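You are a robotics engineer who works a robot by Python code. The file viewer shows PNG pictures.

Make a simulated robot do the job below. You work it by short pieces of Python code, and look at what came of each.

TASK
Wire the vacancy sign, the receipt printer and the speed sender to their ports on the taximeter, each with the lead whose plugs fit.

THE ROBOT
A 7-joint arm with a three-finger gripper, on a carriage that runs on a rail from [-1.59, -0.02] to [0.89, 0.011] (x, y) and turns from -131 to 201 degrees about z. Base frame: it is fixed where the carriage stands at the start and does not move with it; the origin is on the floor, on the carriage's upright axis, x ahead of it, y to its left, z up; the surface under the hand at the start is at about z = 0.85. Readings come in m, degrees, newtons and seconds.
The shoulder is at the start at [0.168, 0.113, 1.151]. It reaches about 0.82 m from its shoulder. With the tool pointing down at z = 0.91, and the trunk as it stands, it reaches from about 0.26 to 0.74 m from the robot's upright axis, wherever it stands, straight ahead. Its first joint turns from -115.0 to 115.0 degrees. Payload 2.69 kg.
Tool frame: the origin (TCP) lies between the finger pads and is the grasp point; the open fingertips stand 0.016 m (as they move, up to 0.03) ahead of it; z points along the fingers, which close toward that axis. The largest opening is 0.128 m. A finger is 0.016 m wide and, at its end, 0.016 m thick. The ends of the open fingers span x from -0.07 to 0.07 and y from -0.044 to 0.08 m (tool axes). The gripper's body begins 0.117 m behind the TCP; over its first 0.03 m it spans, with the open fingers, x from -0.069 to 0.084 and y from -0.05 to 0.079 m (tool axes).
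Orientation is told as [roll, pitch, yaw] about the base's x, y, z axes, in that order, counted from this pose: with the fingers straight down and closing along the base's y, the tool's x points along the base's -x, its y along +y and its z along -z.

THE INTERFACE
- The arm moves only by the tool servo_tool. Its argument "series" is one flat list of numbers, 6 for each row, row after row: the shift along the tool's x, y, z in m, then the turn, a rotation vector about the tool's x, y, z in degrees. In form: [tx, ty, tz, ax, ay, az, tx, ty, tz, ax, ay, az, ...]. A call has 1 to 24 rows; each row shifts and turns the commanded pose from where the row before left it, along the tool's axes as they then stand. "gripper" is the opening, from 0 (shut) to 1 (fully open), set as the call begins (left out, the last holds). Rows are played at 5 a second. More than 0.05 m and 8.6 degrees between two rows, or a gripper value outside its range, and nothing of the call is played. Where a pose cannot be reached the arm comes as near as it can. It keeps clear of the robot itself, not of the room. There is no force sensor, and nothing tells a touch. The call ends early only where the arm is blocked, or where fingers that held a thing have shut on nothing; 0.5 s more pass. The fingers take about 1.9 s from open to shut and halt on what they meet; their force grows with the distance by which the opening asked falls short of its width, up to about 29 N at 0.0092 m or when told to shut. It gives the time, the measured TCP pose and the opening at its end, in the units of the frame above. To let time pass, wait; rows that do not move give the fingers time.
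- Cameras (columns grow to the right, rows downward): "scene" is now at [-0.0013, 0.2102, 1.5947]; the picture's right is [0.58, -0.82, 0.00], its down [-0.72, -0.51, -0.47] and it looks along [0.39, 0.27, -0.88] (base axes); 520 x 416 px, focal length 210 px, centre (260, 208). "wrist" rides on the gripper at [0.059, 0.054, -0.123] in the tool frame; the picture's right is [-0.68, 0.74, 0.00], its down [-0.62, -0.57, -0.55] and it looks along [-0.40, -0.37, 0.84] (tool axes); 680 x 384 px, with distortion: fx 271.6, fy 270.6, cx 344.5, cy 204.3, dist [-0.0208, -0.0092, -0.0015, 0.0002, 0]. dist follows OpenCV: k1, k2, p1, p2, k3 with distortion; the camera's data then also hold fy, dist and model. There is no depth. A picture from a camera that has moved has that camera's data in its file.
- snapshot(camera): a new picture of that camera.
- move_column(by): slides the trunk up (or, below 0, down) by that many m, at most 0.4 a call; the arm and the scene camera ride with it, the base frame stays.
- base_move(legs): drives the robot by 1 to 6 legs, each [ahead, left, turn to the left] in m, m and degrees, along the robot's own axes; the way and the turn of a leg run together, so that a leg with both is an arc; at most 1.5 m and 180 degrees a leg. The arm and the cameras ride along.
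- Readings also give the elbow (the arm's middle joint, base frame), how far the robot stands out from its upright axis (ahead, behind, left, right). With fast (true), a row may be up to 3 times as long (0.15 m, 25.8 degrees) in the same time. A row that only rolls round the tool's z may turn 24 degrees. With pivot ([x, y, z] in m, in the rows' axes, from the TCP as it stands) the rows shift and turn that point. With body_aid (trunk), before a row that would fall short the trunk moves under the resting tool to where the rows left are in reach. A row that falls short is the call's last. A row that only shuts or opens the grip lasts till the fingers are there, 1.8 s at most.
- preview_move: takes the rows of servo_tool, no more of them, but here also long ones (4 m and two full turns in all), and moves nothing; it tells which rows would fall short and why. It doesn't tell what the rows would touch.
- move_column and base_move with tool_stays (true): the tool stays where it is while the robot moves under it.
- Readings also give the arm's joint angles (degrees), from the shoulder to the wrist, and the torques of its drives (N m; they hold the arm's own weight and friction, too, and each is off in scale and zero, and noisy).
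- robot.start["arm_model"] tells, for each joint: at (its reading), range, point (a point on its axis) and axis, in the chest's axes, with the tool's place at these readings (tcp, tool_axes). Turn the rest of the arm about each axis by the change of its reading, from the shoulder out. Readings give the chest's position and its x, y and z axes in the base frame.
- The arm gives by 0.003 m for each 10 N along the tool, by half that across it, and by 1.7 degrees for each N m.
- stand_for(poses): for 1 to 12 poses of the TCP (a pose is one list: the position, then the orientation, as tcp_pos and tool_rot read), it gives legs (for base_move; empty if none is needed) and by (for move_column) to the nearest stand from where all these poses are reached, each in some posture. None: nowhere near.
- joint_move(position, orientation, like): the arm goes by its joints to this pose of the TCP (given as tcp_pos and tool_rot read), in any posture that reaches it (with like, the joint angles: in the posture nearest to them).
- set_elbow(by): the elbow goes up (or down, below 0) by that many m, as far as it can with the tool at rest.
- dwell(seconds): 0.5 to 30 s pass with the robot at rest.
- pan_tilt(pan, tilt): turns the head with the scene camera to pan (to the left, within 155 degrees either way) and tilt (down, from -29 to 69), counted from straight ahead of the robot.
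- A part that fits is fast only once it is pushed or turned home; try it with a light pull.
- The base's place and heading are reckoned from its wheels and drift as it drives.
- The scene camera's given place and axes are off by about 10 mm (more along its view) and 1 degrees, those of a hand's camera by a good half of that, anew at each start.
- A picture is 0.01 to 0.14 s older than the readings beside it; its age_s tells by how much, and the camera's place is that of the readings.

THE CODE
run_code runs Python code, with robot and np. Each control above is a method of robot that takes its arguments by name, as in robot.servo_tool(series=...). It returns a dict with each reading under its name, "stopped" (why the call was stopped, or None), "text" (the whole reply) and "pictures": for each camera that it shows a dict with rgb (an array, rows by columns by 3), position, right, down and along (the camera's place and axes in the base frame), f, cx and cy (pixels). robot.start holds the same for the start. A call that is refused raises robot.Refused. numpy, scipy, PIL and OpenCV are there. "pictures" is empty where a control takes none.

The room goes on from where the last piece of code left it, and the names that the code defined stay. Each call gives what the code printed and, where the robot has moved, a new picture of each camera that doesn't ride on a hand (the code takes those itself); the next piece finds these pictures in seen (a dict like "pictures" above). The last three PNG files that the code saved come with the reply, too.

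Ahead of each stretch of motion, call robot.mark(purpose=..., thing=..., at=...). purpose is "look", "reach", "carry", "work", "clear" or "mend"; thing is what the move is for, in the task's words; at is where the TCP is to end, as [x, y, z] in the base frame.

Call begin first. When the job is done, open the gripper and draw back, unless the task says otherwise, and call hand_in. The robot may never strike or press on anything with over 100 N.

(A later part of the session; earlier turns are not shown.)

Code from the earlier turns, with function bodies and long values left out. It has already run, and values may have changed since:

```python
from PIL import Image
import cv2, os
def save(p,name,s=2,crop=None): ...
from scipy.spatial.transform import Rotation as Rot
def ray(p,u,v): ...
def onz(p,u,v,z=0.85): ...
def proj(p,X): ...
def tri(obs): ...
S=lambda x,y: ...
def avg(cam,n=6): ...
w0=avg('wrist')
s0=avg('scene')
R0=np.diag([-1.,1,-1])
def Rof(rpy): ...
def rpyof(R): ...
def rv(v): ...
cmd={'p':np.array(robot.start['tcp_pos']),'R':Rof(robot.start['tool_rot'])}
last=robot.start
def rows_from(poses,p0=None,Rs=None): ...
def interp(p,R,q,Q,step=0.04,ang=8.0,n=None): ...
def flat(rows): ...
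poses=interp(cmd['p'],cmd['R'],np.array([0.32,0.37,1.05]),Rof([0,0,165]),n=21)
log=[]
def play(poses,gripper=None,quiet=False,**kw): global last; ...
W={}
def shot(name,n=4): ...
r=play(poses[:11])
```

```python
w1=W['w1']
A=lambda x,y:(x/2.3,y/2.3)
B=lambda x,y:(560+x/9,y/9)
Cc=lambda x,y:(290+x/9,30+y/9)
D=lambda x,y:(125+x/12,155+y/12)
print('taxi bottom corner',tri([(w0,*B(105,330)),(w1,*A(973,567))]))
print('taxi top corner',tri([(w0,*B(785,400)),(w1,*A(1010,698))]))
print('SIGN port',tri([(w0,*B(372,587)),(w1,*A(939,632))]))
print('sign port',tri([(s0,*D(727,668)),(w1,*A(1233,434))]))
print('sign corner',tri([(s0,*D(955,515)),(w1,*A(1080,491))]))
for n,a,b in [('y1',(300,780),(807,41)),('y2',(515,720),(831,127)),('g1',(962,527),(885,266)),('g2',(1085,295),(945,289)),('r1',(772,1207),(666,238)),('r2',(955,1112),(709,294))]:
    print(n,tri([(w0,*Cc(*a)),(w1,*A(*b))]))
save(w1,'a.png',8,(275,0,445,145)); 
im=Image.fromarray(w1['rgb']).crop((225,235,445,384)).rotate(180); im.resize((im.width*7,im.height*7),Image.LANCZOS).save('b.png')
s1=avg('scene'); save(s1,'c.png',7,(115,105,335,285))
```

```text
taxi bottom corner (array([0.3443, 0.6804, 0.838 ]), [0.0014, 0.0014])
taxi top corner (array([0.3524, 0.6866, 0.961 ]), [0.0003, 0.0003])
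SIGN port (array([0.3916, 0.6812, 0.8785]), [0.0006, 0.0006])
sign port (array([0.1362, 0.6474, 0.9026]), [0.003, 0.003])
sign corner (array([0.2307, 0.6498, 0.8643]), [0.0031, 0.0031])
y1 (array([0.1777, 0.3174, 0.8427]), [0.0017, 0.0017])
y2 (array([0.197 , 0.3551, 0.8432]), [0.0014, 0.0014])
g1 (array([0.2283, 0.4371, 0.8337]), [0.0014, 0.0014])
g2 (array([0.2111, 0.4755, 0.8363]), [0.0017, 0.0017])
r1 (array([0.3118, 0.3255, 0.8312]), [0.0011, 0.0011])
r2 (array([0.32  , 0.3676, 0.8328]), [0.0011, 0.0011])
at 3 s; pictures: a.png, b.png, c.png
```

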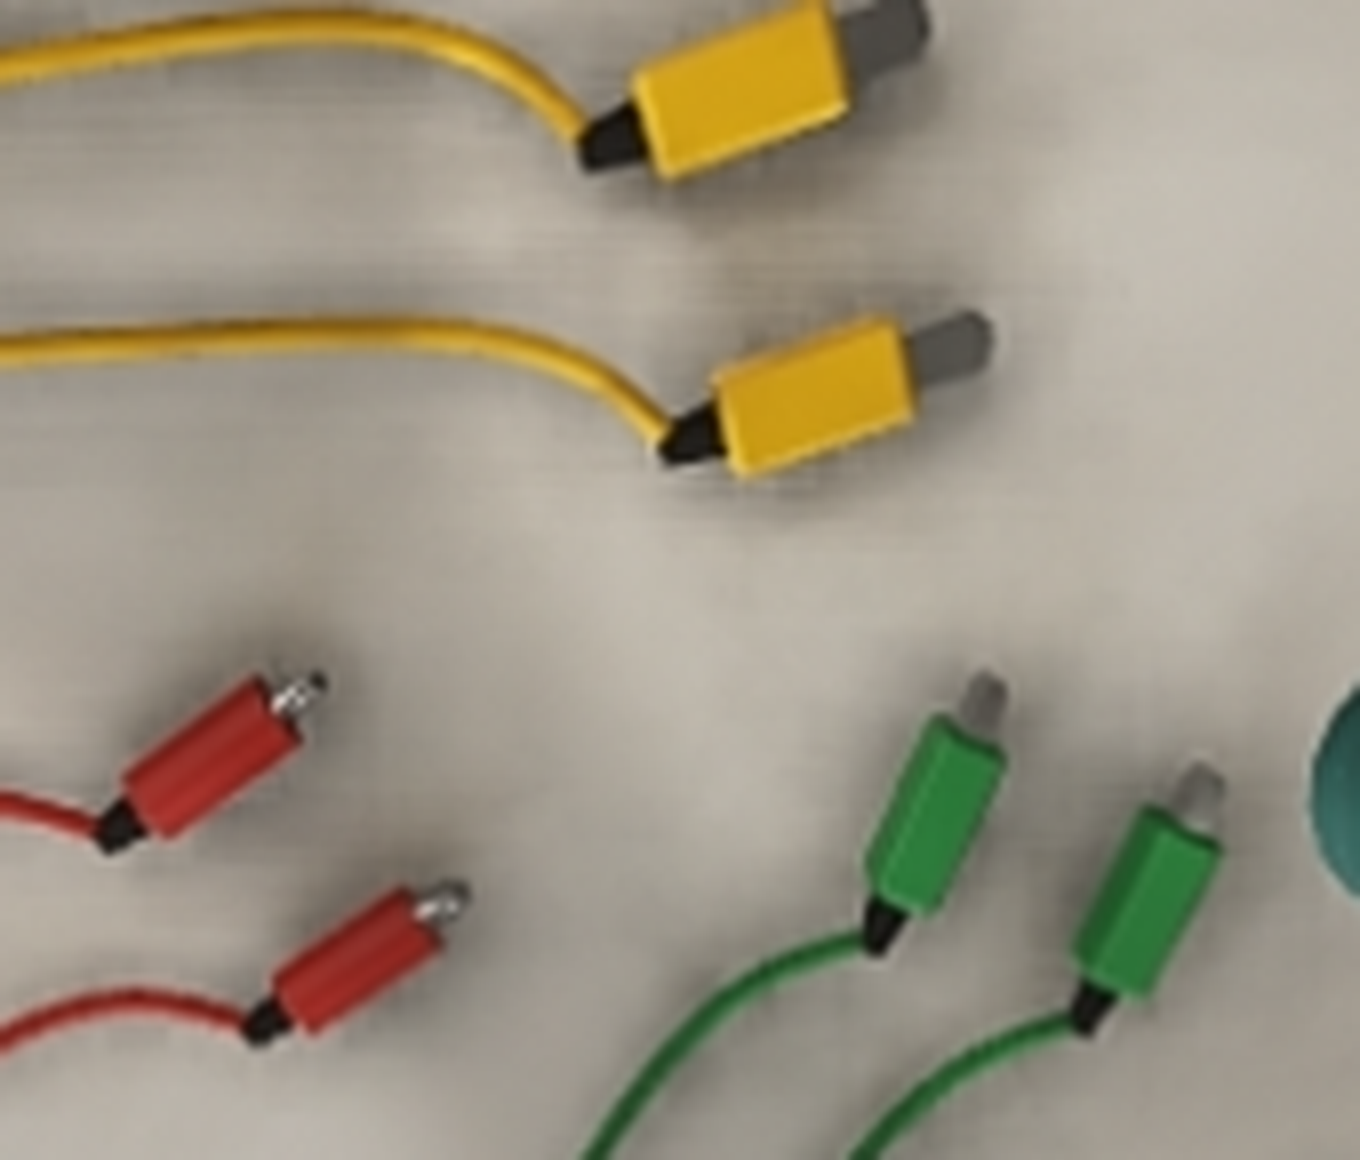

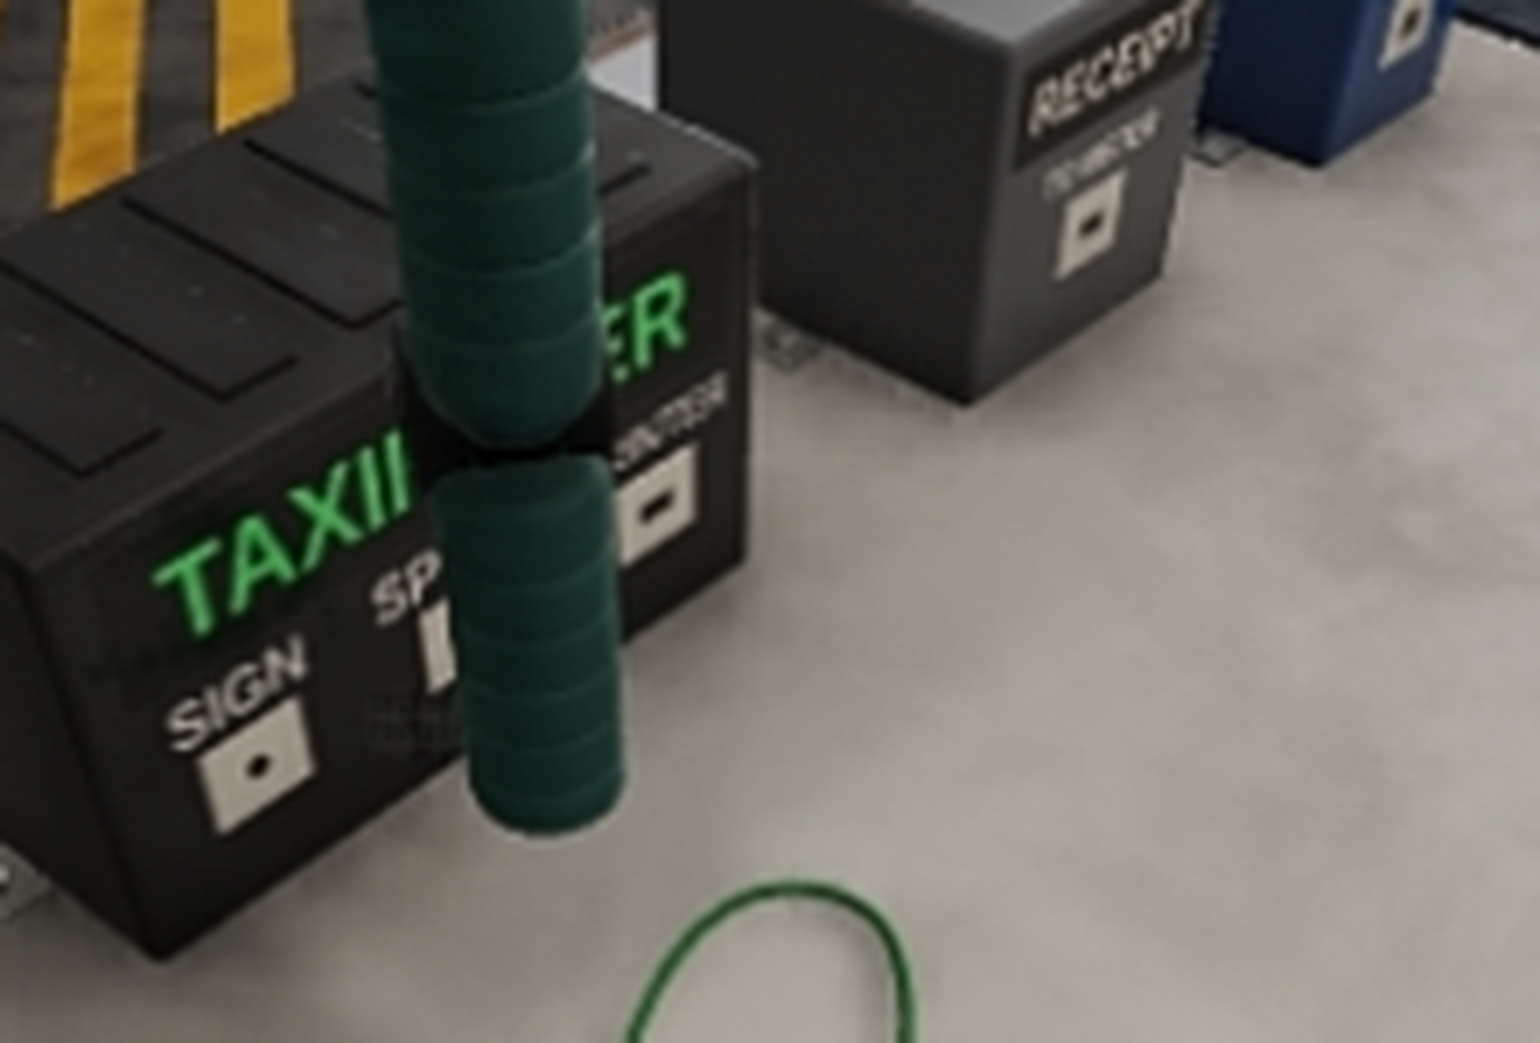

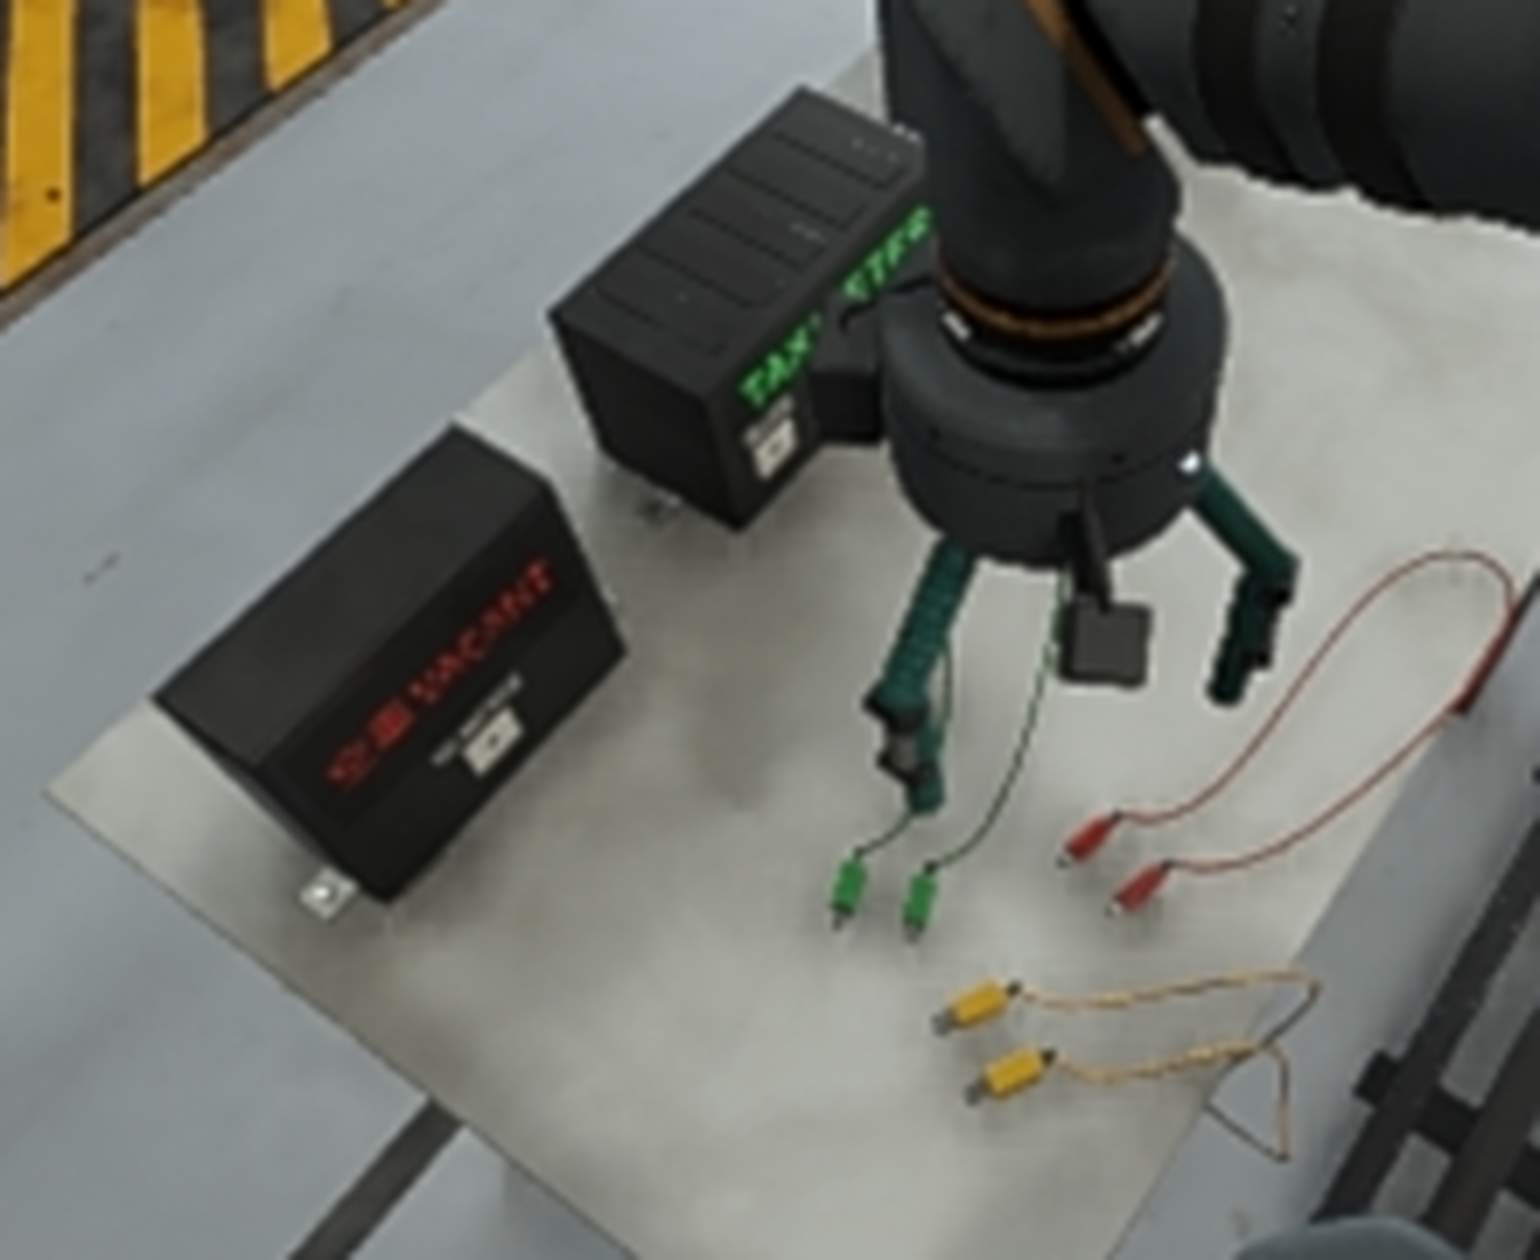

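```python
from scipy.optimize import least_squares
am=robot.start['arm_model']; q0=np.array(am['at']); P_=np.array(am['point']); AX=np.array(am['axis']); AX/=np.linalg.norm(AX,axis=1)[:,None]; RG=np.array(am['range'])
def fk(q,chest=np.array([0,0,1.1704]),pts=False):
    R=np.eye(3); t=np.zeros(3); out=[]
    for i in range(7):
        out.append(R@P_[i]+t+chest)
        Ri=rv(AX[i]*(q[i]-q0[i])); t=t+R@(P_[i]-Ri@P_[i]); R=R@Ri
    p=R@np.array(am['tcp'])+t+chest; Rt=R@np.array(am['tool_axes']).T
    return (p,Rt,np.array(out)) if pts else (p,Rt)
p,R=fk(last['joint angles']); print(p,rpyof(R))
def ik(p,R,qs,chest,w=2e-4):
    def f(q):
        a,b=fk(q,chest); return np.r_[(a-p)*10,Rot.from_matrix(b@R.T).as_rotvec()*2,(q-qs)*w]
    s=least_squares(f,np.clip(qs,RG[:,0]+1,RG[:,1]-1),bounds=(RG[:,0],RG[:,1]),max_nfev=60); return s.x,np.linalg.norm(s.fun[:6])
def Rgrip(head,tilt):
    # plug points along heading; tool +y finger is on top; tilt from vertical
    h=np.radians(head); t=np.radians(tilt); a=np.array([np.cos(h),np.sin(h),0]); up=np.array([0,0,1.])
    z=a*np.sin(t)-up*np.cos(t); y=a*np.cos(t)+up*np.sin(t); return np.stack([np.cross(y,z),y,z],1)
E=lambda x,y:(445-x/7,384-y/7)
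for n,a in [('taxi r',(745,562)),('prn l',(968,405)),('prn r',(1162,270)),('snd l',(1322,165)),('snd r',(1432,95))]: print(n,onz(w1,*E(*a),0.838))
# finger geometry
ct=w1['R'].T@(w1['position']-w1['tcp']); Rc=w1['R'].T@np.stack([w1['right'],w1['down'],w1['along']],1); print(ct,Rc)
ct0=w0['R'].T@(w0['position']-w0['tcp']); Rc0=w0['R'].T@np.stack([w0['right'],w0['down'],w0['along']],1); print(ct0,Rc0)
def toolcam(ct,Rc): 
    p={k:w0[k] for k in('f','fy','cx','cy','dist')}; p.update(position=ct,right=Rc[:,0],down=Rc[:,1],along=Rc[:,2]); return p
tc=toolcam(ct0,Rc0)
def onplane(p,u,v,n,X0):
    o,d=ray(p,u,v); return o+d*((X0-o)@n)/(d@n)
for ang,pts in [(90,[(918,198),(1010,182),(1210,265),(1010,260),(1250,370),(1260,760)]),(-30,[(423,310),(313,340),(132,478),(130,560),(125,760)])]:
    e=np.array([np.cos(np.radians(ang)),np.sin(np.radians(ang)),0]); n=np.cross(e,[0,0,1])
    for a in pts:
        X=onplane(tc,a[0]/2,a[1]/2,n,np.zeros(3)); print(ang,a,round(X@e,4),round(X[2],4))
for z in(-0.11,-0.123,-0.14,-0.16):
    X=onz(s1,115+845/7,105+400/7,w1['tcp'][2]-z); print('box',w1['R'].T@(X-w1['tcp']))
    X=onz(s1,115+1105/7,105+640/7,w1['tcp'][2]-z); print('cam',w1['R'].T@(X-w1['tcp']))
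T=[('r',[0.32,0.36,0.865],170),('y',[0.19,0.32,0.865],152),('g',[0.23,0.47,0.865],210),('sign',[0.136,0.62,0.9],90),('SIGN',[0.39,0.64,0.9],90),('prn',[0.76,0.62,0.9],90),('snd',[0.98,0.62,0.9],90)]
for cx in(0.25,0.4,0.55):
  for dz in (0,0.15):
    print('carriage',cx,dz)
    for n,p,h in T:
        best=None
        for qs in([-28,-52,8,104,-100,80,-29],[-28,-52,8,104,60,80,-129],[-28,-52,8,104,0,-40,0],[-28,-52,8,104,0,40,0]):
            q,e=ik(np.array(p),Rgrip(h,60),np.array(qs,float),np.array([cx,0,1.1704+dz]))
            if best is None or e<best[1]-1e-3: best=(q,e)
        print('  ',n,best[0].round(0),round(best[1],3))
```

```text
[0.2476 0.3743 1.1146] [ 0.1524  0.1324 86.3861]
taxi r [0.587  0.6812 0.838 ]
prn l [0.708 0.685 0.838]
prn r [0.8301 0.6885 0.838 ]
snd l [0.9424 0.6893 0.838 ]
snd r [1.0274 0.689  0.838 ]
[ 0.0576  0.0552 -0.1218] [[-0.6762 -0.6169 -0.4026]
 [ 0.7367 -0.5656 -0.3706]
 [ 0.0009 -0.5473  0.837 ]]
[ 0.0598  0.0548 -0.1226] [[-0.6765 -0.6161 -0.4035]
 [ 0.7365 -0.5649 -0.3721]
 [ 0.0013 -0.5489  0.8359]]
90 (918, 198) 0.0763 0.0172
90 (1010, 182) 0.0884 -0.0059
90 (1210, 265) 0.0885 -0.0574
90 (1010, 260) 0.0758 -0.0298
90 (1250, 370) 0.08 -0.0742
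90 (1260, 760) 0.0571 -0.1056
-30 (423, 310) 0.0763 0.0151
-30 (313, 340) 0.0902 -0.0119
-30 (132, 478) 0.091 -0.0607
-30 (130, 560) 0.0808 -0.0744
-30 (125, 760) 0.0639 -0.0979
box [-0.0622  0.0279 -0.1101]
cam [ 0.0579  0.0475 -0.1098]
box [-0.0537  0.0354 -0.123 ]
cam [ 0.0622  0.0543 -0.1228]
box [-0.0426  0.0452 -0.14  ]
cam [ 0.0678  0.0632 -0.1398]
box [-0.0295  0.0567 -0.16  ]
cam [ 0.0744  0.0737 -0.1597]
carriage 0.25 0
   r [ 18. -93.  73.  92.  56.  74. -93.] 0.0
   y [  40. -135.   69.  113.  104.   72. -112.] 0.001
   g [-55. -30.  85.  56.  13. 104. -91.] 0.0
   sign [   1. -132.  104.    2.  -74.   47.  156.] 0.001
   SIGN [  16. -115.   75.   71.   26.  -31.   86.] 0.001
   prn [ 13. -67.  97.  16.  60.  38.  -6.] 0.001
   snd [-32.  -0.  97.  16.  61.  45. -20.] 0.688
carriage 0.25 0.15
   r [  8. -82. 102.  68.  59.  72. -98.] 0.0
   y [  40. -135.   99.   81.  104.   71. -111.] 0.001
   g [-77.  -0. 118.  16.   4. 112. -94.] 0.136
   sign [ -25. -110.  114.   18.   98.  -44.   43.] 0.001
   SIGN [   7. -107.  103.   45.   27.  -34.   88.] 0.001
   prn [-31. -12. 106.  38. -61. -48. 144.] 0.002
   snd [-34.  -0. 110.  16. -84. -34. 161.] 1.092
carriage 0.4 0
   r [  30. -126.   75.   85.   75.   67.  -85.] 0.001
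   y [ -44. -106.   73.  138.  142.  111. -127.] 0.001
   g [-61. -40.  84.  57.  30.  92. -80.] 0.0
   sign [ -46. -103.  101.    8.  -83.   63.  165.] 0.0
   SIGN [ -98.   -2.   62.  132.  164.   88. -113.] 0.001
   prn [  2. -71.  69.  87. -18. -44. 115.] 0.0
   snd [-12. -32.  91.  31.  68.  46. -27.] 0.001
carriage 0.4 0.15
   r [  21. -118.  104.   57.   78.   66.  -87.] 0.001
   y [ -70.  -82.  108.  116.  132.  131. -138.] 0.001
   g [-92.  -0. 119.  16.  18. 102. -83.] 0.069
   sign [-71. -78. 110.  27. 105. -56.  54.] 0.001
   SIGN [ -19. -103.  100.   54.   58.  -46.   81.] 0.001
   prn [ -4. -64.  98.  62. -16. -48. 114.] 0.0
   snd [-37.  -0. 113.  16. -81. -45. 164.] 0.258
carriage 0.55 0
   r [  15. -135.   76.   80.  100.   55.  -80.] 0.001
   y [ -22. -135.   73.   92.   20.  -52.  102.] 0.001
   g [-79. -35.  89.  45.  39.  87. -67.] 0.0
   sign [-96. -58.  99.  13. -86.  68. 169.] 0.0
   SIGN [ -19. -117.  104.    2.  -77.   53.  158.] 0.001
   prn [  21. -110.   72.   77.    8.  -34.   99.] 0.001
   snd [ 28. -91. 101.   7.  51.  32.  11.] 0.001
carriage 0.55 0.15
   r [ -56.  -70.  100.   99.  116.   89. -130.] 0.0
   y [ -44. -119.  100.   74.   29.  -64.  106.] 0.0
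   g [-106.   -0.  118.   16.   34.   89.  -70.] 0.183
   sign [-112.  -37.  114.   16.  111.  -53.   43.] 0.185
   SIGN [-43. -96. 113.  21. 100. -48.  46.] 0.001
   prn [  15. -105.  102.   49.   10.  -36.   99.] 0.0
   snd [-19. -38.  98.  61. -31. -51. 120.] 0.0
at 3 s; pictures: none, as the robot has not moved
```

```python
def go(p,R=None,gripper=None,step=0.04,ang=8.0,n=None,quiet=True,**kw):
    R=cmd['R'] if R is None else R
    return play(interp(cmd['p'],cmd['R'],np.array(p,float),R,step,ang,n),gripper,quiet,**kw)
def chain(targets,step=0.04,ang=8.0):
    p,R=cmd['p'],cmd['R']; out=[]
    for q,Q in targets:
        out+=interp(p,R,np.array(q,float),Q,step,ang); p,R=out[-1]
    return out
def prev(targets):
    print(robot.preview_move(series=flat(rows_from([(np.array(p,float),R) for p,R in targets])))['text'])
prev([([0.31,0.372,1.02],Rgrip(172,30)),([0.35,0.365,0.93],Rgrip(168,60)),([0.33,0.368,0.86],Rgrip(168,60)),([0.34,0.40,0.95],Rgrip(160,60)),([0.39,0.58,0.91],Rgrip(90,60)),([0.39,0.645,0.89],Rgrip(90,60))])
r=go([0.31,0.372,1.02],Rgrip(172,30),quiet=False)
save(shot('w2'),'w2.png',2.3)
```

```text
every row is in reach
time_s: 4.0
tcp_pos: [0.3114, 0.3746, 1.0188]
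tool_rot: [30.3, 0.2, 82.2]
finger_gap: 0.1279
joint angles: [-14.2, -38.8, 35.7, 94.3, 5.0, 81.1, -67.1]
joint torques: [0.42, -0.24, -13.83, -4.67, 0.62, 0.85, 0.03]
elbow: [0.3323, 0.1943, 1.3857]
joints allow a turn about the tool's z of: [250.0, -110.0]
trunk travel left (down, up): [-0.788, 0.202]
robot x, y, heading: [0.0041, 0.0003, -0.2]
stands out: [1.101, 1.801, 0.446, 0.219]
chest position: [0.0002, 0.0005, 1.1704]
chest axes: [[1.0, 0.0, -0.0001], [0.0, 1.0, -0.0003], [0.0001, 0.0003, 1.0]]
head pan, tilt: [35.2, 61.7]
cmd [0.31  0.372 1.02 ] [30.  0. 82.] meas-cmd mm [ 1.4  2.6 -1.2] deg [-0.16  0.32  0.2 ] gap 0.1279
at 4 s; pictures: scene, w2.png
```

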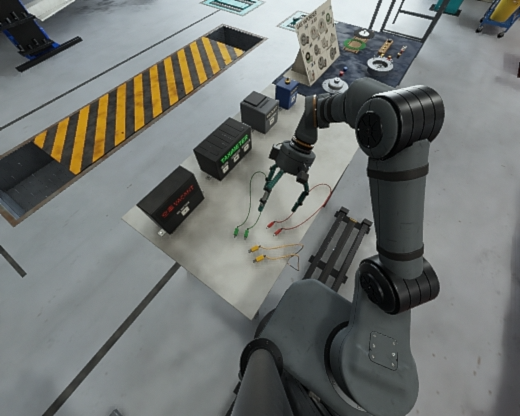

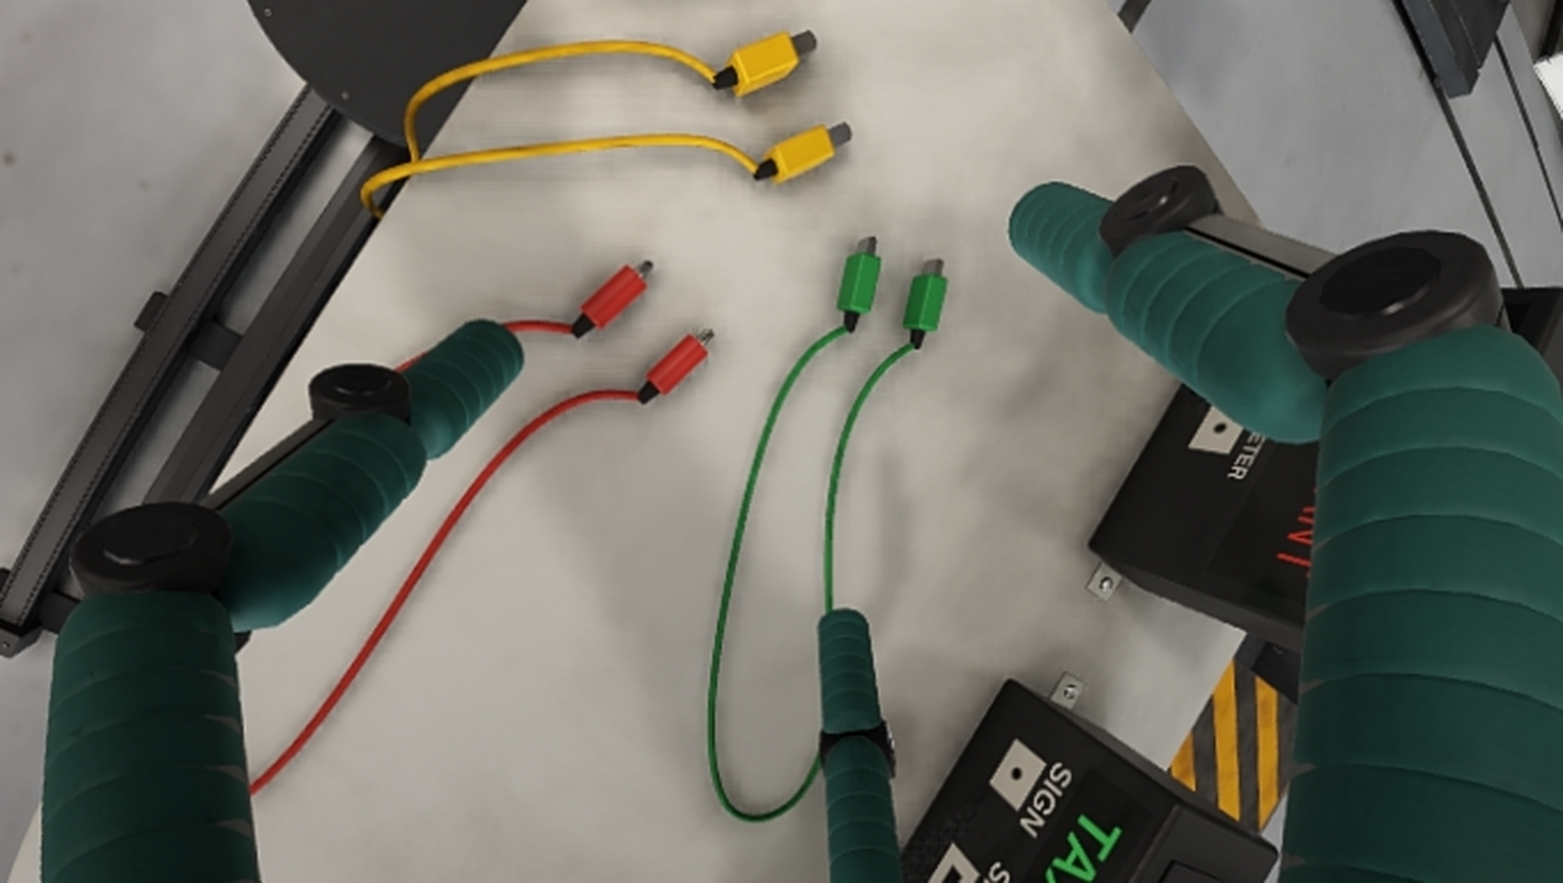

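```python
w2=W['w2']
for k,p in W.items():
    print(k,p['R'].T@(p['position']-p['tcp']))
s2=avg('scene'); save(s2,'c.png',9,(180,65,350,215))
save(w2,'a.png',8,(235,5,425,185))
im=Image.fromarray(w2['rgb']).crop((380,150,580,384)).rotate(90,expand=True); im.resize((im.width*6,im.height*6),Image.LANCZOS).save('b.png')
print(robot.snapshot(camera='wrist').keys())
```

```text
w0 [ 0.0598  0.0548 -0.1226]
w1 [ 0.0576  0.0552 -0.1218]
w2 [ 0.0585  0.055  -0.1224]
dict_keys(['stopped', 'text', 'taken', 'pictures'])
at 4 s; pictures: c.png, a.png, b.png
```

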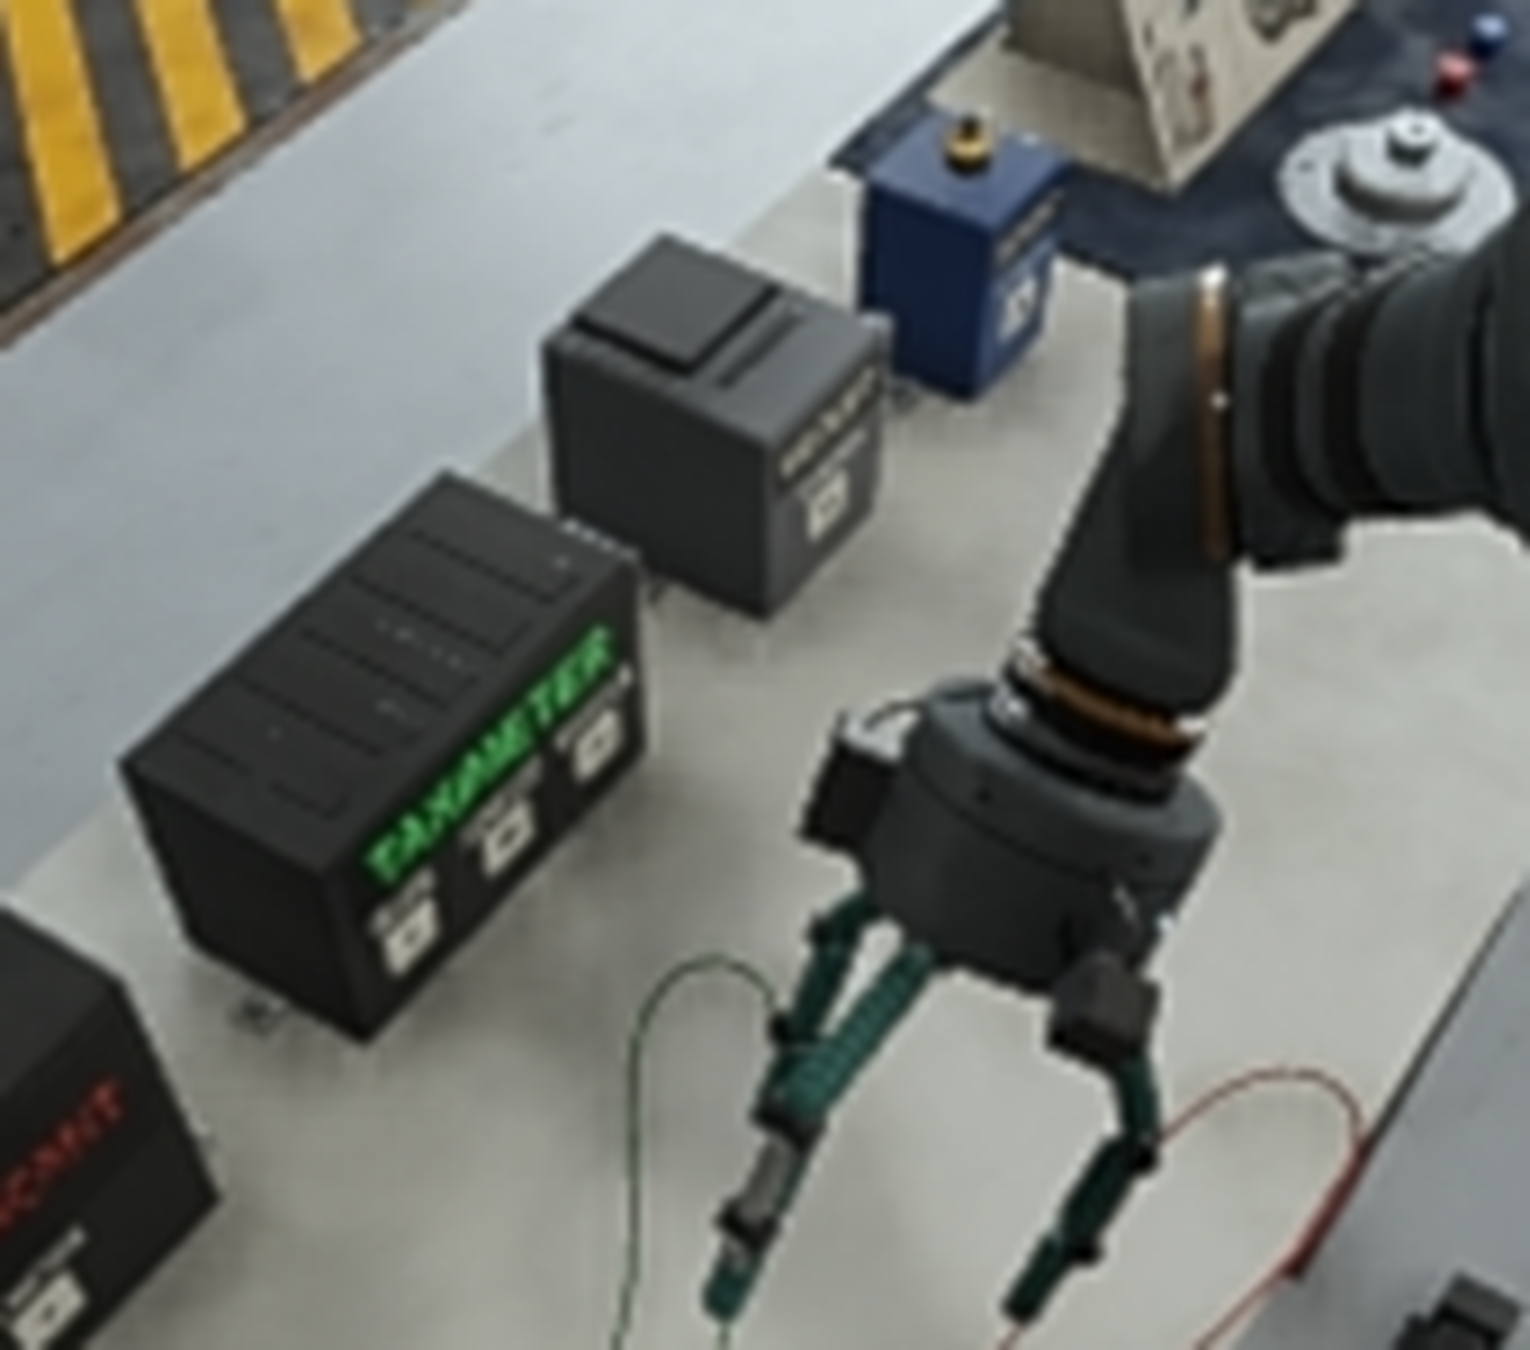

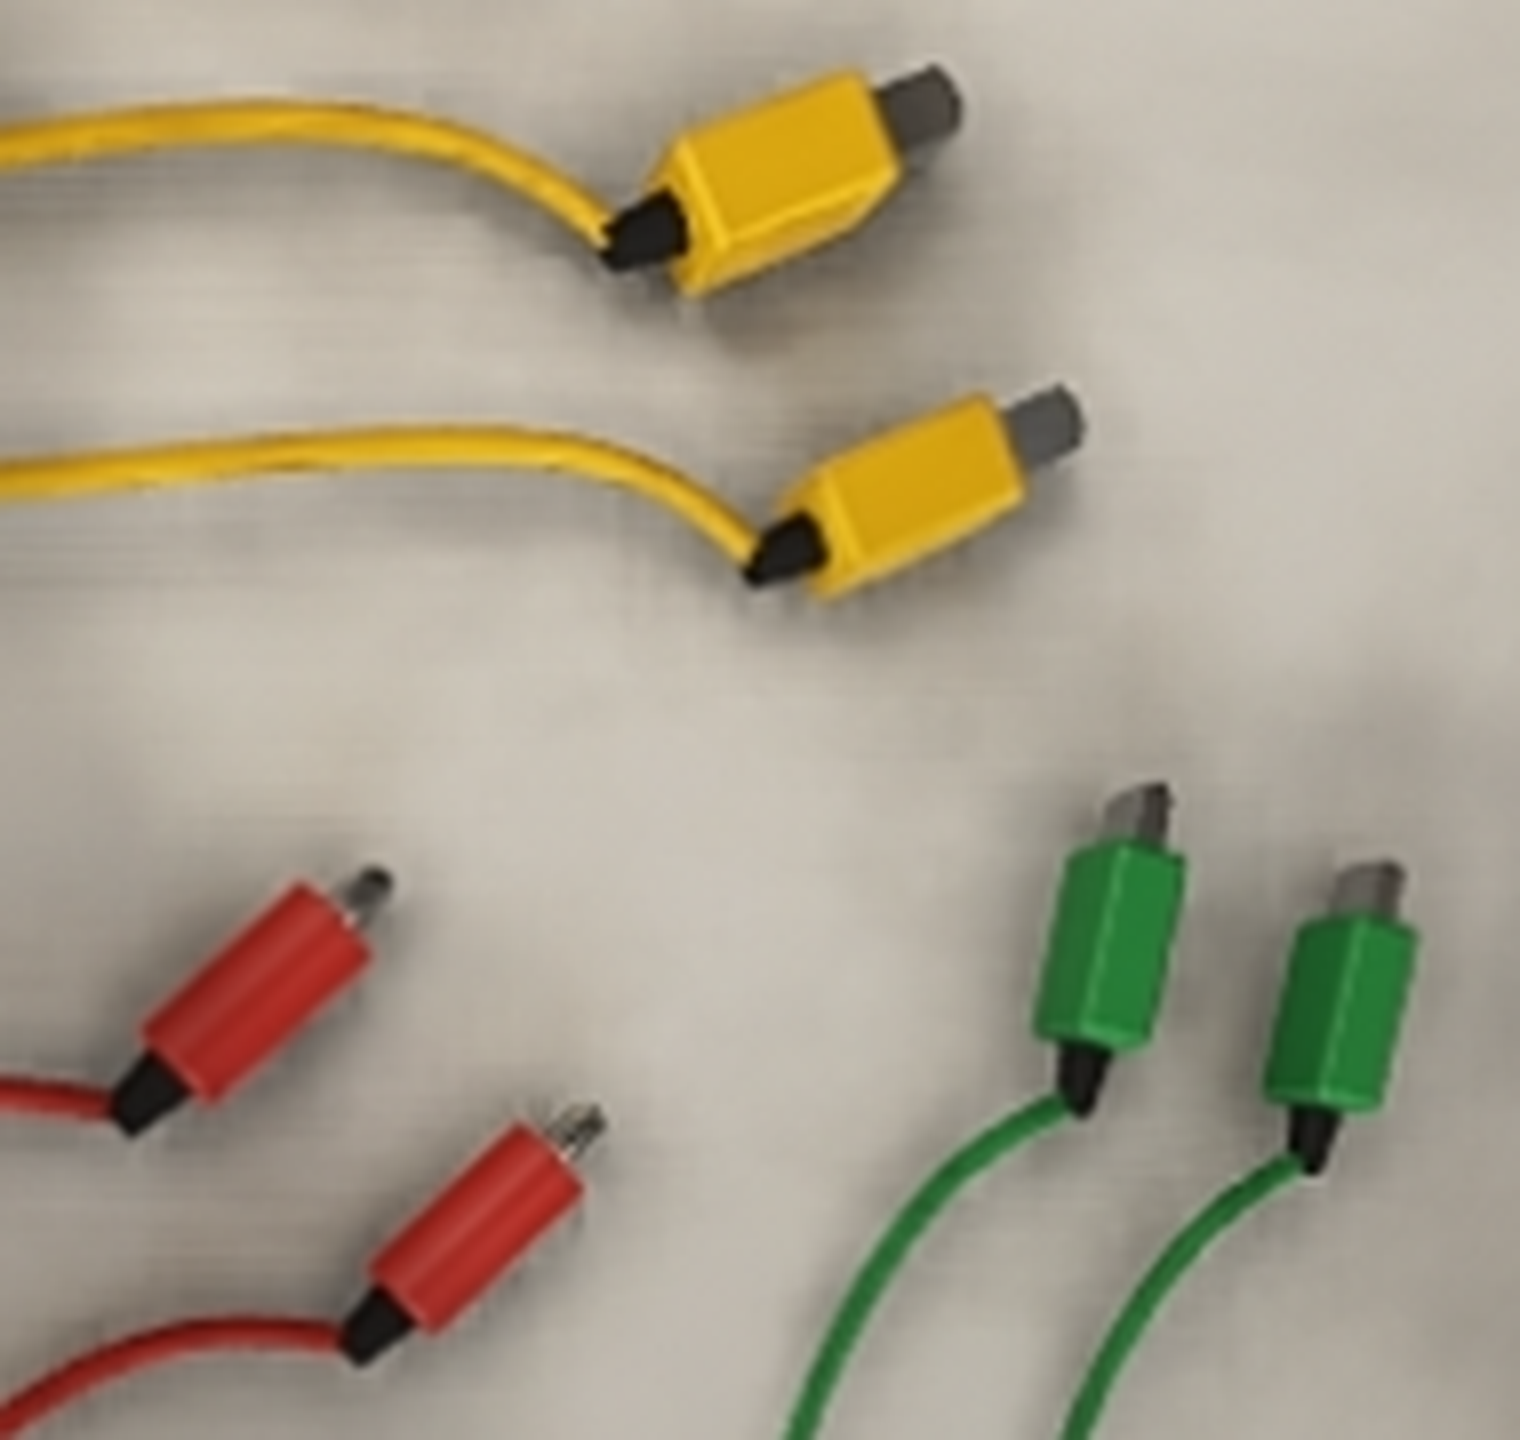

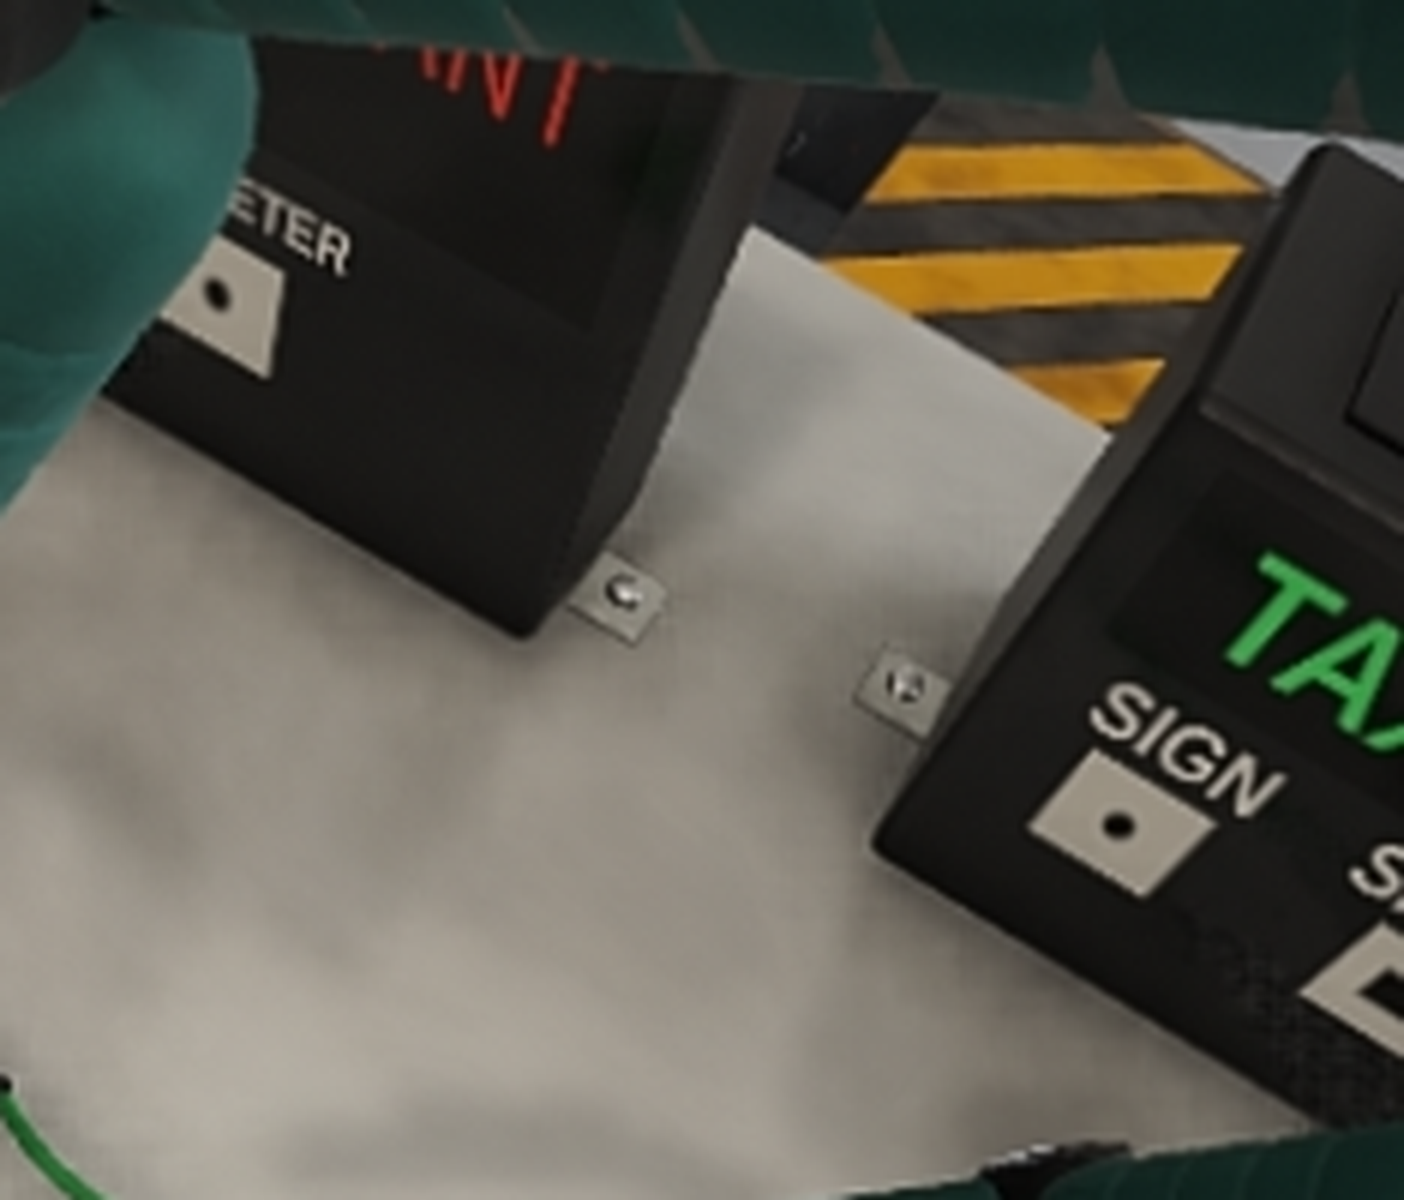

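```python
from scipy import ndimage as ndi
from scipy.spatial import ConvexHull
from PIL import ImageDraw
CT=np.array([0.0587,0.0545,-0.1226]); RC=Rot.from_matrix(np.array([p['R'].T@np.stack([p['right'],p['down'],p['along']],1) for p in W.values()])).mean().as_matrix()
def toolpose(p):
    Rw=np.stack([p['right'],p['down'],p['along']],1)@RC.T
    R=Rot.from_matrix(np.array([Rw,p['R']])).mean().as_matrix()
    return (p['tcp']+p['position']-R@CT)/2,R
cal=np.zeros(6)
def camof(t,R,c=None):
    c=cal if c is None else c
    return toolcam(t+R@(CT+c[:3]*1e-3),R@RC@rv(c[3:6]))
def score(rgb,col):
    a=rgb.astype(float); r,g,b=a[...,0],a[...,1],a[...,2]
    if col=='r': return r-(g+b)/2
    if col=='y': return (r+g)/2-b
    if col=='g': return g-np.maximum(r,b)
    if col=='w': return a.mean(2)
    if col=='k': return -a.mean(2)
    if col=='f': return (g+b)/2-r
def contour(p,uv,col,rad=30,n=80,thr=None,seedr=2):
    sc=score(p['rgb'],col); u,v=int(uv[0]),int(uv[1]); H,Wd=sc.shape
    x0,y0,x1,y1=max(0,u-rad),max(0,v-rad),min(Wd,u+rad),min(H,v+rad); K=6
    sub=sc[y0:y1,x0:x1]; up=cv2.resize(sub,None,fx=K,fy=K,interpolation=cv2.INTER_LINEAR)
    nb=sc[max(0,v-seedr):v+seedr+1,max(0,u-seedr):u+seedr+1]
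    hi=np.percentile(nb,80) if col in'wk' else np.median(nb); lo=np.percentile(sub,20)
    th=(hi+lo)/2 if thr is None else lo+thr*(hi-lo)
    lab,_=ndi.label(up>th); yy,xx=np.nonzero(lab); i=np.argmin((xx-(uv[0]-x0)*K)**2+(yy-(uv[1]-y0)*K)**2)
    m=(lab==lab[yy[i],xx[i]]).astype(np.uint8)
    c=max(cv2.findContours(m,cv2.RETR_EXTERNAL,cv2.CHAIN_APPROX_NONE)[0],key=len)[:,0].astype(float)
    t=np.roll(c,-5,0)-np.roll(c,5,0); nrm=np.stack([-t[:,1],t[:,0]],1); nrm/=np.linalg.norm(nrm,axis=1)[:,None]+1e-9
    if ((c-c.mean(0))*nrm).sum()<0: nrm=-nrm
    pts=(c+0.5+0.45*nrm)/K+[x0,y0]
    o=pts+nrm*2.0; ok=(o[:,0]>1)&(o[:,1]>1)&(o[:,0]<Wd-1)&(o[:,1]<H-1)
    oc=p['rgb'][np.clip(o[:,1].astype(int),0,H-1),np.clip(o[:,0].astype(int),0,Wd-1)].astype(float)
    if col!='k': ok&=((oc[:,1]+oc[:,2])/2-oc[:,0])<12
    if col in'ryg': ok&=oc.mean(1)>75
    pts=pts[ok]; return pts[np.linspace(0,len(pts)-1,min(n,len(pts))).astype(int)]
def sdist(pts,P2):
    eq=ConvexHull(P2).equations; return (pts@eq[:,:2].T+eq[:,2]).max(1)
def Rplug(head,pitch=0,roll=0): return Rot.from_euler('ZYX',[head,-pitch,roll],degrees=True).as_matrix()
th_=np.linspace(0,2*np.pi,32,endpoint=False)
def body(col,d):
    L,Wd,H=np.array(d)*1e-3
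    if col=='r': return np.array([[s*L/2,Wd/2*np.cos(t),Wd/2*np.sin(t)] for s in(-1,1) for t in th_])
    e=0.0008; out=[]
    for sx in(-1,1):
        for sy in(-1,1):
            for sz in(-1,1):
                for k in range(3):
                    h=np.array([L,Wd,H])/2-e; h[k]+=e; out.append(h*[sx,sy,sz])
    return np.array(out)
def plate(d): return np.array([[0,a*d[0]/2,b*d[1]/2] for a in(-1,1) for b in(-1,1)])*1e-3
OBS=[]
def addobs(view,name,uv,**kw):
    col=name[0] if name[0] in 'ryg' and name[1].isdigit() else 'w'
    if col=='w': kw.setdefault('seedr',4)
    OBS[:]=[o for o in OBS if not(o[0]==view and o[1]==name)]
    OBS.append((view,name,contour(W[view],uv,col,**kw)))
for n,a in dict(y1=(639,210),y2=(687,195),r1=(741,310),r2=(783,288),g1=(771,167),g2=(798,113),SIGN=(1203,130)).items(): addobs('w0',n,np.array(a)/2)
for n,a in dict(y1=(845,25),y2=(865,113),r1=(692,219),r2=(735,276),g1=(901,235),g2=(961,259),SIGN=(939,632),Sgn=(1230,438)).items(): addobs('w1',n,np.array(a)/2.3)
for n,a in dict(y1=(765,62),y2=(803,152),r1=(613,296),r2=(678,364),g1=(859,283),g2=(926,302),SIGN=(1017,773),Sgn=(1215,435)).items(): addobs('w2',n,np.array(a)/2.3)
X=dict(y1=[162,326,840,152,0],y2=[181,363,840,152,0],r1=[291,330,840,170,0],r2=[300,372,840,170,0],g1=[211,428,840,208,0],g2=[194,467,840,208,0],SIGN=[391,681,879],Sgn=[136,680,879],
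       dr=[28,13,13],dy=[28,18,13],dg=[28,15,15],dSIGN=[32,28],face=[90.5],cal=np.zeros(6))
X={k:np.array(v,float) for k,v in X.items()}
PD={'SIGN':'dSIGN','Sgn':'dSIGN','PRINTER':'dPRINTER','Prn':'dPRINTER','SPEED':'dSPEED','Snd':'dSPEED'}
def model(name,X):
    x=X[name]
    if name in PD: return x[:3]*1e-3+plate(X[PD[name]])@Rplug(X['face'][0]).T
    return x[:3]*1e-3+body(name[0],X['d'+name[0]])@Rplug(*x[3:]).T
TP={}
def vpose(v,X):
    if v not in TP: TP[v]=toolpose(W[v])
    t,R=TP[v]; d=X.get('v_'+v,np.zeros(6)); return t+d[:3]*1e-3,rv(d[3:])@R
def vcam(v,Y=None):
    Y=X if Y is None else Y
    return camof(*vpose(v,Y),Y['cal'])
EXTRA=[]
def BA(keys=None,obs=None,show=True):
    obs=OBS if obs is None else obs
    for v,_,_ in obs: X.setdefault('v_'+v,np.zeros(6))
    keys=keys or list(X); sz=np.cumsum([0]+[len(X[k]) for k in keys]); x0=np.concatenate([X[k] for k in keys])
    def un(x):
        Y=dict(X); Y.update({k:x[sz[i]:sz[i+1]] for i,k in enumerate(keys)}); return Y
    terms=[]
    for v,n,pts in obs:
        dep=['cal','v_'+v,n]+([PD[n],'face'] if n in PD else ['d'+n[0]]); wt=(1/0.5 if n in PD else 1/1.0)
        def fn(Y,v=v,n=n,pts=pts,wt=wt):
            d=sdist(pts,proj(vcam(v,Y),model(n,Y))); return wt*d/(1+(d/0.5)**2)**0.25
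        terms.append((dep,fn))
    for k in keys:
        if k.startswith('v_'): terms.append(([k],lambda Y,k=k:Y[k]/np.array([.4,.4,.4,.08,.08,.08])))
        elif k=='cal': terms.append(([k],lambda Y:Y['cal']/np.array([5,5,5,.6,.6,.6])))
        else: terms.append(([k],lambda Y,k=k,a=X[k].copy():(Y[k]-a)/30))
        if k[0] in 'ryg' and k[1].isdigit(): terms.append(([k],lambda Y,k=k:Y[k][4:]/2))
    terms+=EXTRA
    def f(x): Y=un(x); return np.concatenate([t(Y) for _,t in terms])
    def jac(x):
        Y=un(x); r0=[t(Y) for _,t in terms]; off=np.cumsum([0]+[len(r) for r in r0]); J=np.zeros((off[-1],len(x)))
        for i,k in enumerate(keys):
            for j in range(sz[i],sz[i+1]):
                x2=x.copy(); x2[j]+=1e-3; Y=un(x2)
                for m,(dep,t) in enumerate(terms):
                    if k in dep: J[off[m]:off[m+1],j]=(t(Y)-r0[m])/1e-3
        return J
    s=least_squares(f,x0,jac,max_nfev=40,ftol=1e-5,x_scale='jac'); X.update(un(s.x)); sd=np.sqrt(np.diag(np.linalg.inv(s.jac.T@s.jac)))
    if show:
        for i,k in enumerate(keys): print(k,X[k].round(2),'+-',sd[sz[i]:sz[i+1]].round(2))
        print([(v,n,round(float(np.median(np.abs(sdist(pts,proj(vcam(v),model(n,X)))))),2)) for v,n,pts in obs])
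import time; t=time.time(); BA(); print(time.time()-t)
def overlay(v,name,crop=None,s=4,polys=(),pts=(),useobs=True):
    im=Image.fromarray(W[v]['rgb']); crop=crop or (0,0,680,384); crop=tuple(int(c) for c in crop); im=im.crop(crop); im=im.resize((int(im.width*s),int(im.height*s)),Image.LANCZOS); d=ImageDraw.Draw(im)
    T=lambda P:(np.atleast_2d(P)-crop[:2])*s
    polys=list(polys); pts=list(pts)
    if useobs:
        for vv,n,pp in OBS:
            if vv==v: polys.append(proj(vcam(v),model(n,X))); pts.append(pp)
    for P in polys:
        h=T(P[ConvexHull(P).vertices]); d.line([tuple(a) for a in h]+[tuple(h[0])],fill=(0,200,255))
    for P in pts:
        for a in T(P): d.ellipse([a[0]-1.5,a[1]-1.5,a[0]+1.5,a[1]+1.5],fill=(255,0,255))
    im.save(name)
overlay('w2','a.png',(235,5,425,185),7)
```

```text
y1 [161.97 329.29 862.14 151.45  -1.14] +- [0.79 0.9  1.69 0.77 1.63]
y2 [181.46 365.16 862.51 151.06  -1.28] +- [0.65 0.72 1.63 0.76 1.61]
r1 [286.85 331.25 860.59 166.49  -1.22] +- [1.01 1.13 1.89 0.81 1.85]
r2 [296.14 370.64 860.08 166.04  -1.28] +- [1.06 0.95 1.84 0.89 1.85]
g1 [210.57 425.6  860.57 202.02  -1.06] +- [0.62 0.61 1.56 0.97 1.46]
g2 [195.1  463.19 860.61 201.72  -0.99] +- [0.64 0.69 1.51 1.02 1.43]
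SIGN [391.04 668.26 895.52] +- [2.62 2.11 1.69]
Sgn [143.09 665.33 896.6 ] +- [1.31 2.52 1.77]
dr [26.3  12.79 13.  ] +- [ 0.41  0.18 30.  ]
dy [26.16 13.7  15.34] +- [0.43 0.19 1.14]
dg [26.87 11.87 16.62] +- [0.37 0.27 0.72]
dSIGN [32.26 26.98] +- [0.35 0.26]
face [89.11] +- [0.48]
cal [-3.22 -1.18 -3.59 -0.05 -0.49  0.69] +- [1.52 1.14 2.55 0.14 0.19 0.28]
v_w0 [-0.02 -0.02  0.01 -0.01  0.01 -0.05] +- [0.4  0.4  0.38 0.08 0.08 0.07]
v_w1 [-0.09 -0.05 -0.05  0.04  0.01  0.04] +- [0.39 0.34 0.34 0.07 0.07 0.06]
v_w2 [ 0.12  0.09  0.02 -0.03 -0.01  0.01] +- [0.39 0.33 0.38 0.08 0.07 0.07]
[('w0', 'y1', 0.18), ('w0', 'y2', 0.19), ('w0', 'r1', 0.12), ('w0', 'r2', 0.16), ('w0', 'g1', 0.1), ('w0', 'g2', 0.21), ('w0', 'SIGN', 0.1), ('w1', 'y1', 0.17), ('w1', 'y2', 0.08), ('w1', 'r1', 0.13), ('w1', 'r2', 0.11), ('w1', 'g1', 0.17), ('w1', 'g2', 0.14), ('w1', 'SIGN', 0.06), ('w1', 'Sgn', 7.26), ('w2', 'y1', 0.1), ('w2', 'y2', 0.09), ('w2', 'r1', 0.18), ('w2', 'r2', 0.13), ('w2', 'g1', 0.14), ('w2', 'g2', 0.17), ('w2', 'SIGN', 0.11), ('w2', 'Sgn', 0.1)]
0.9730679988861084
at 4 s; pictures: a.png
```

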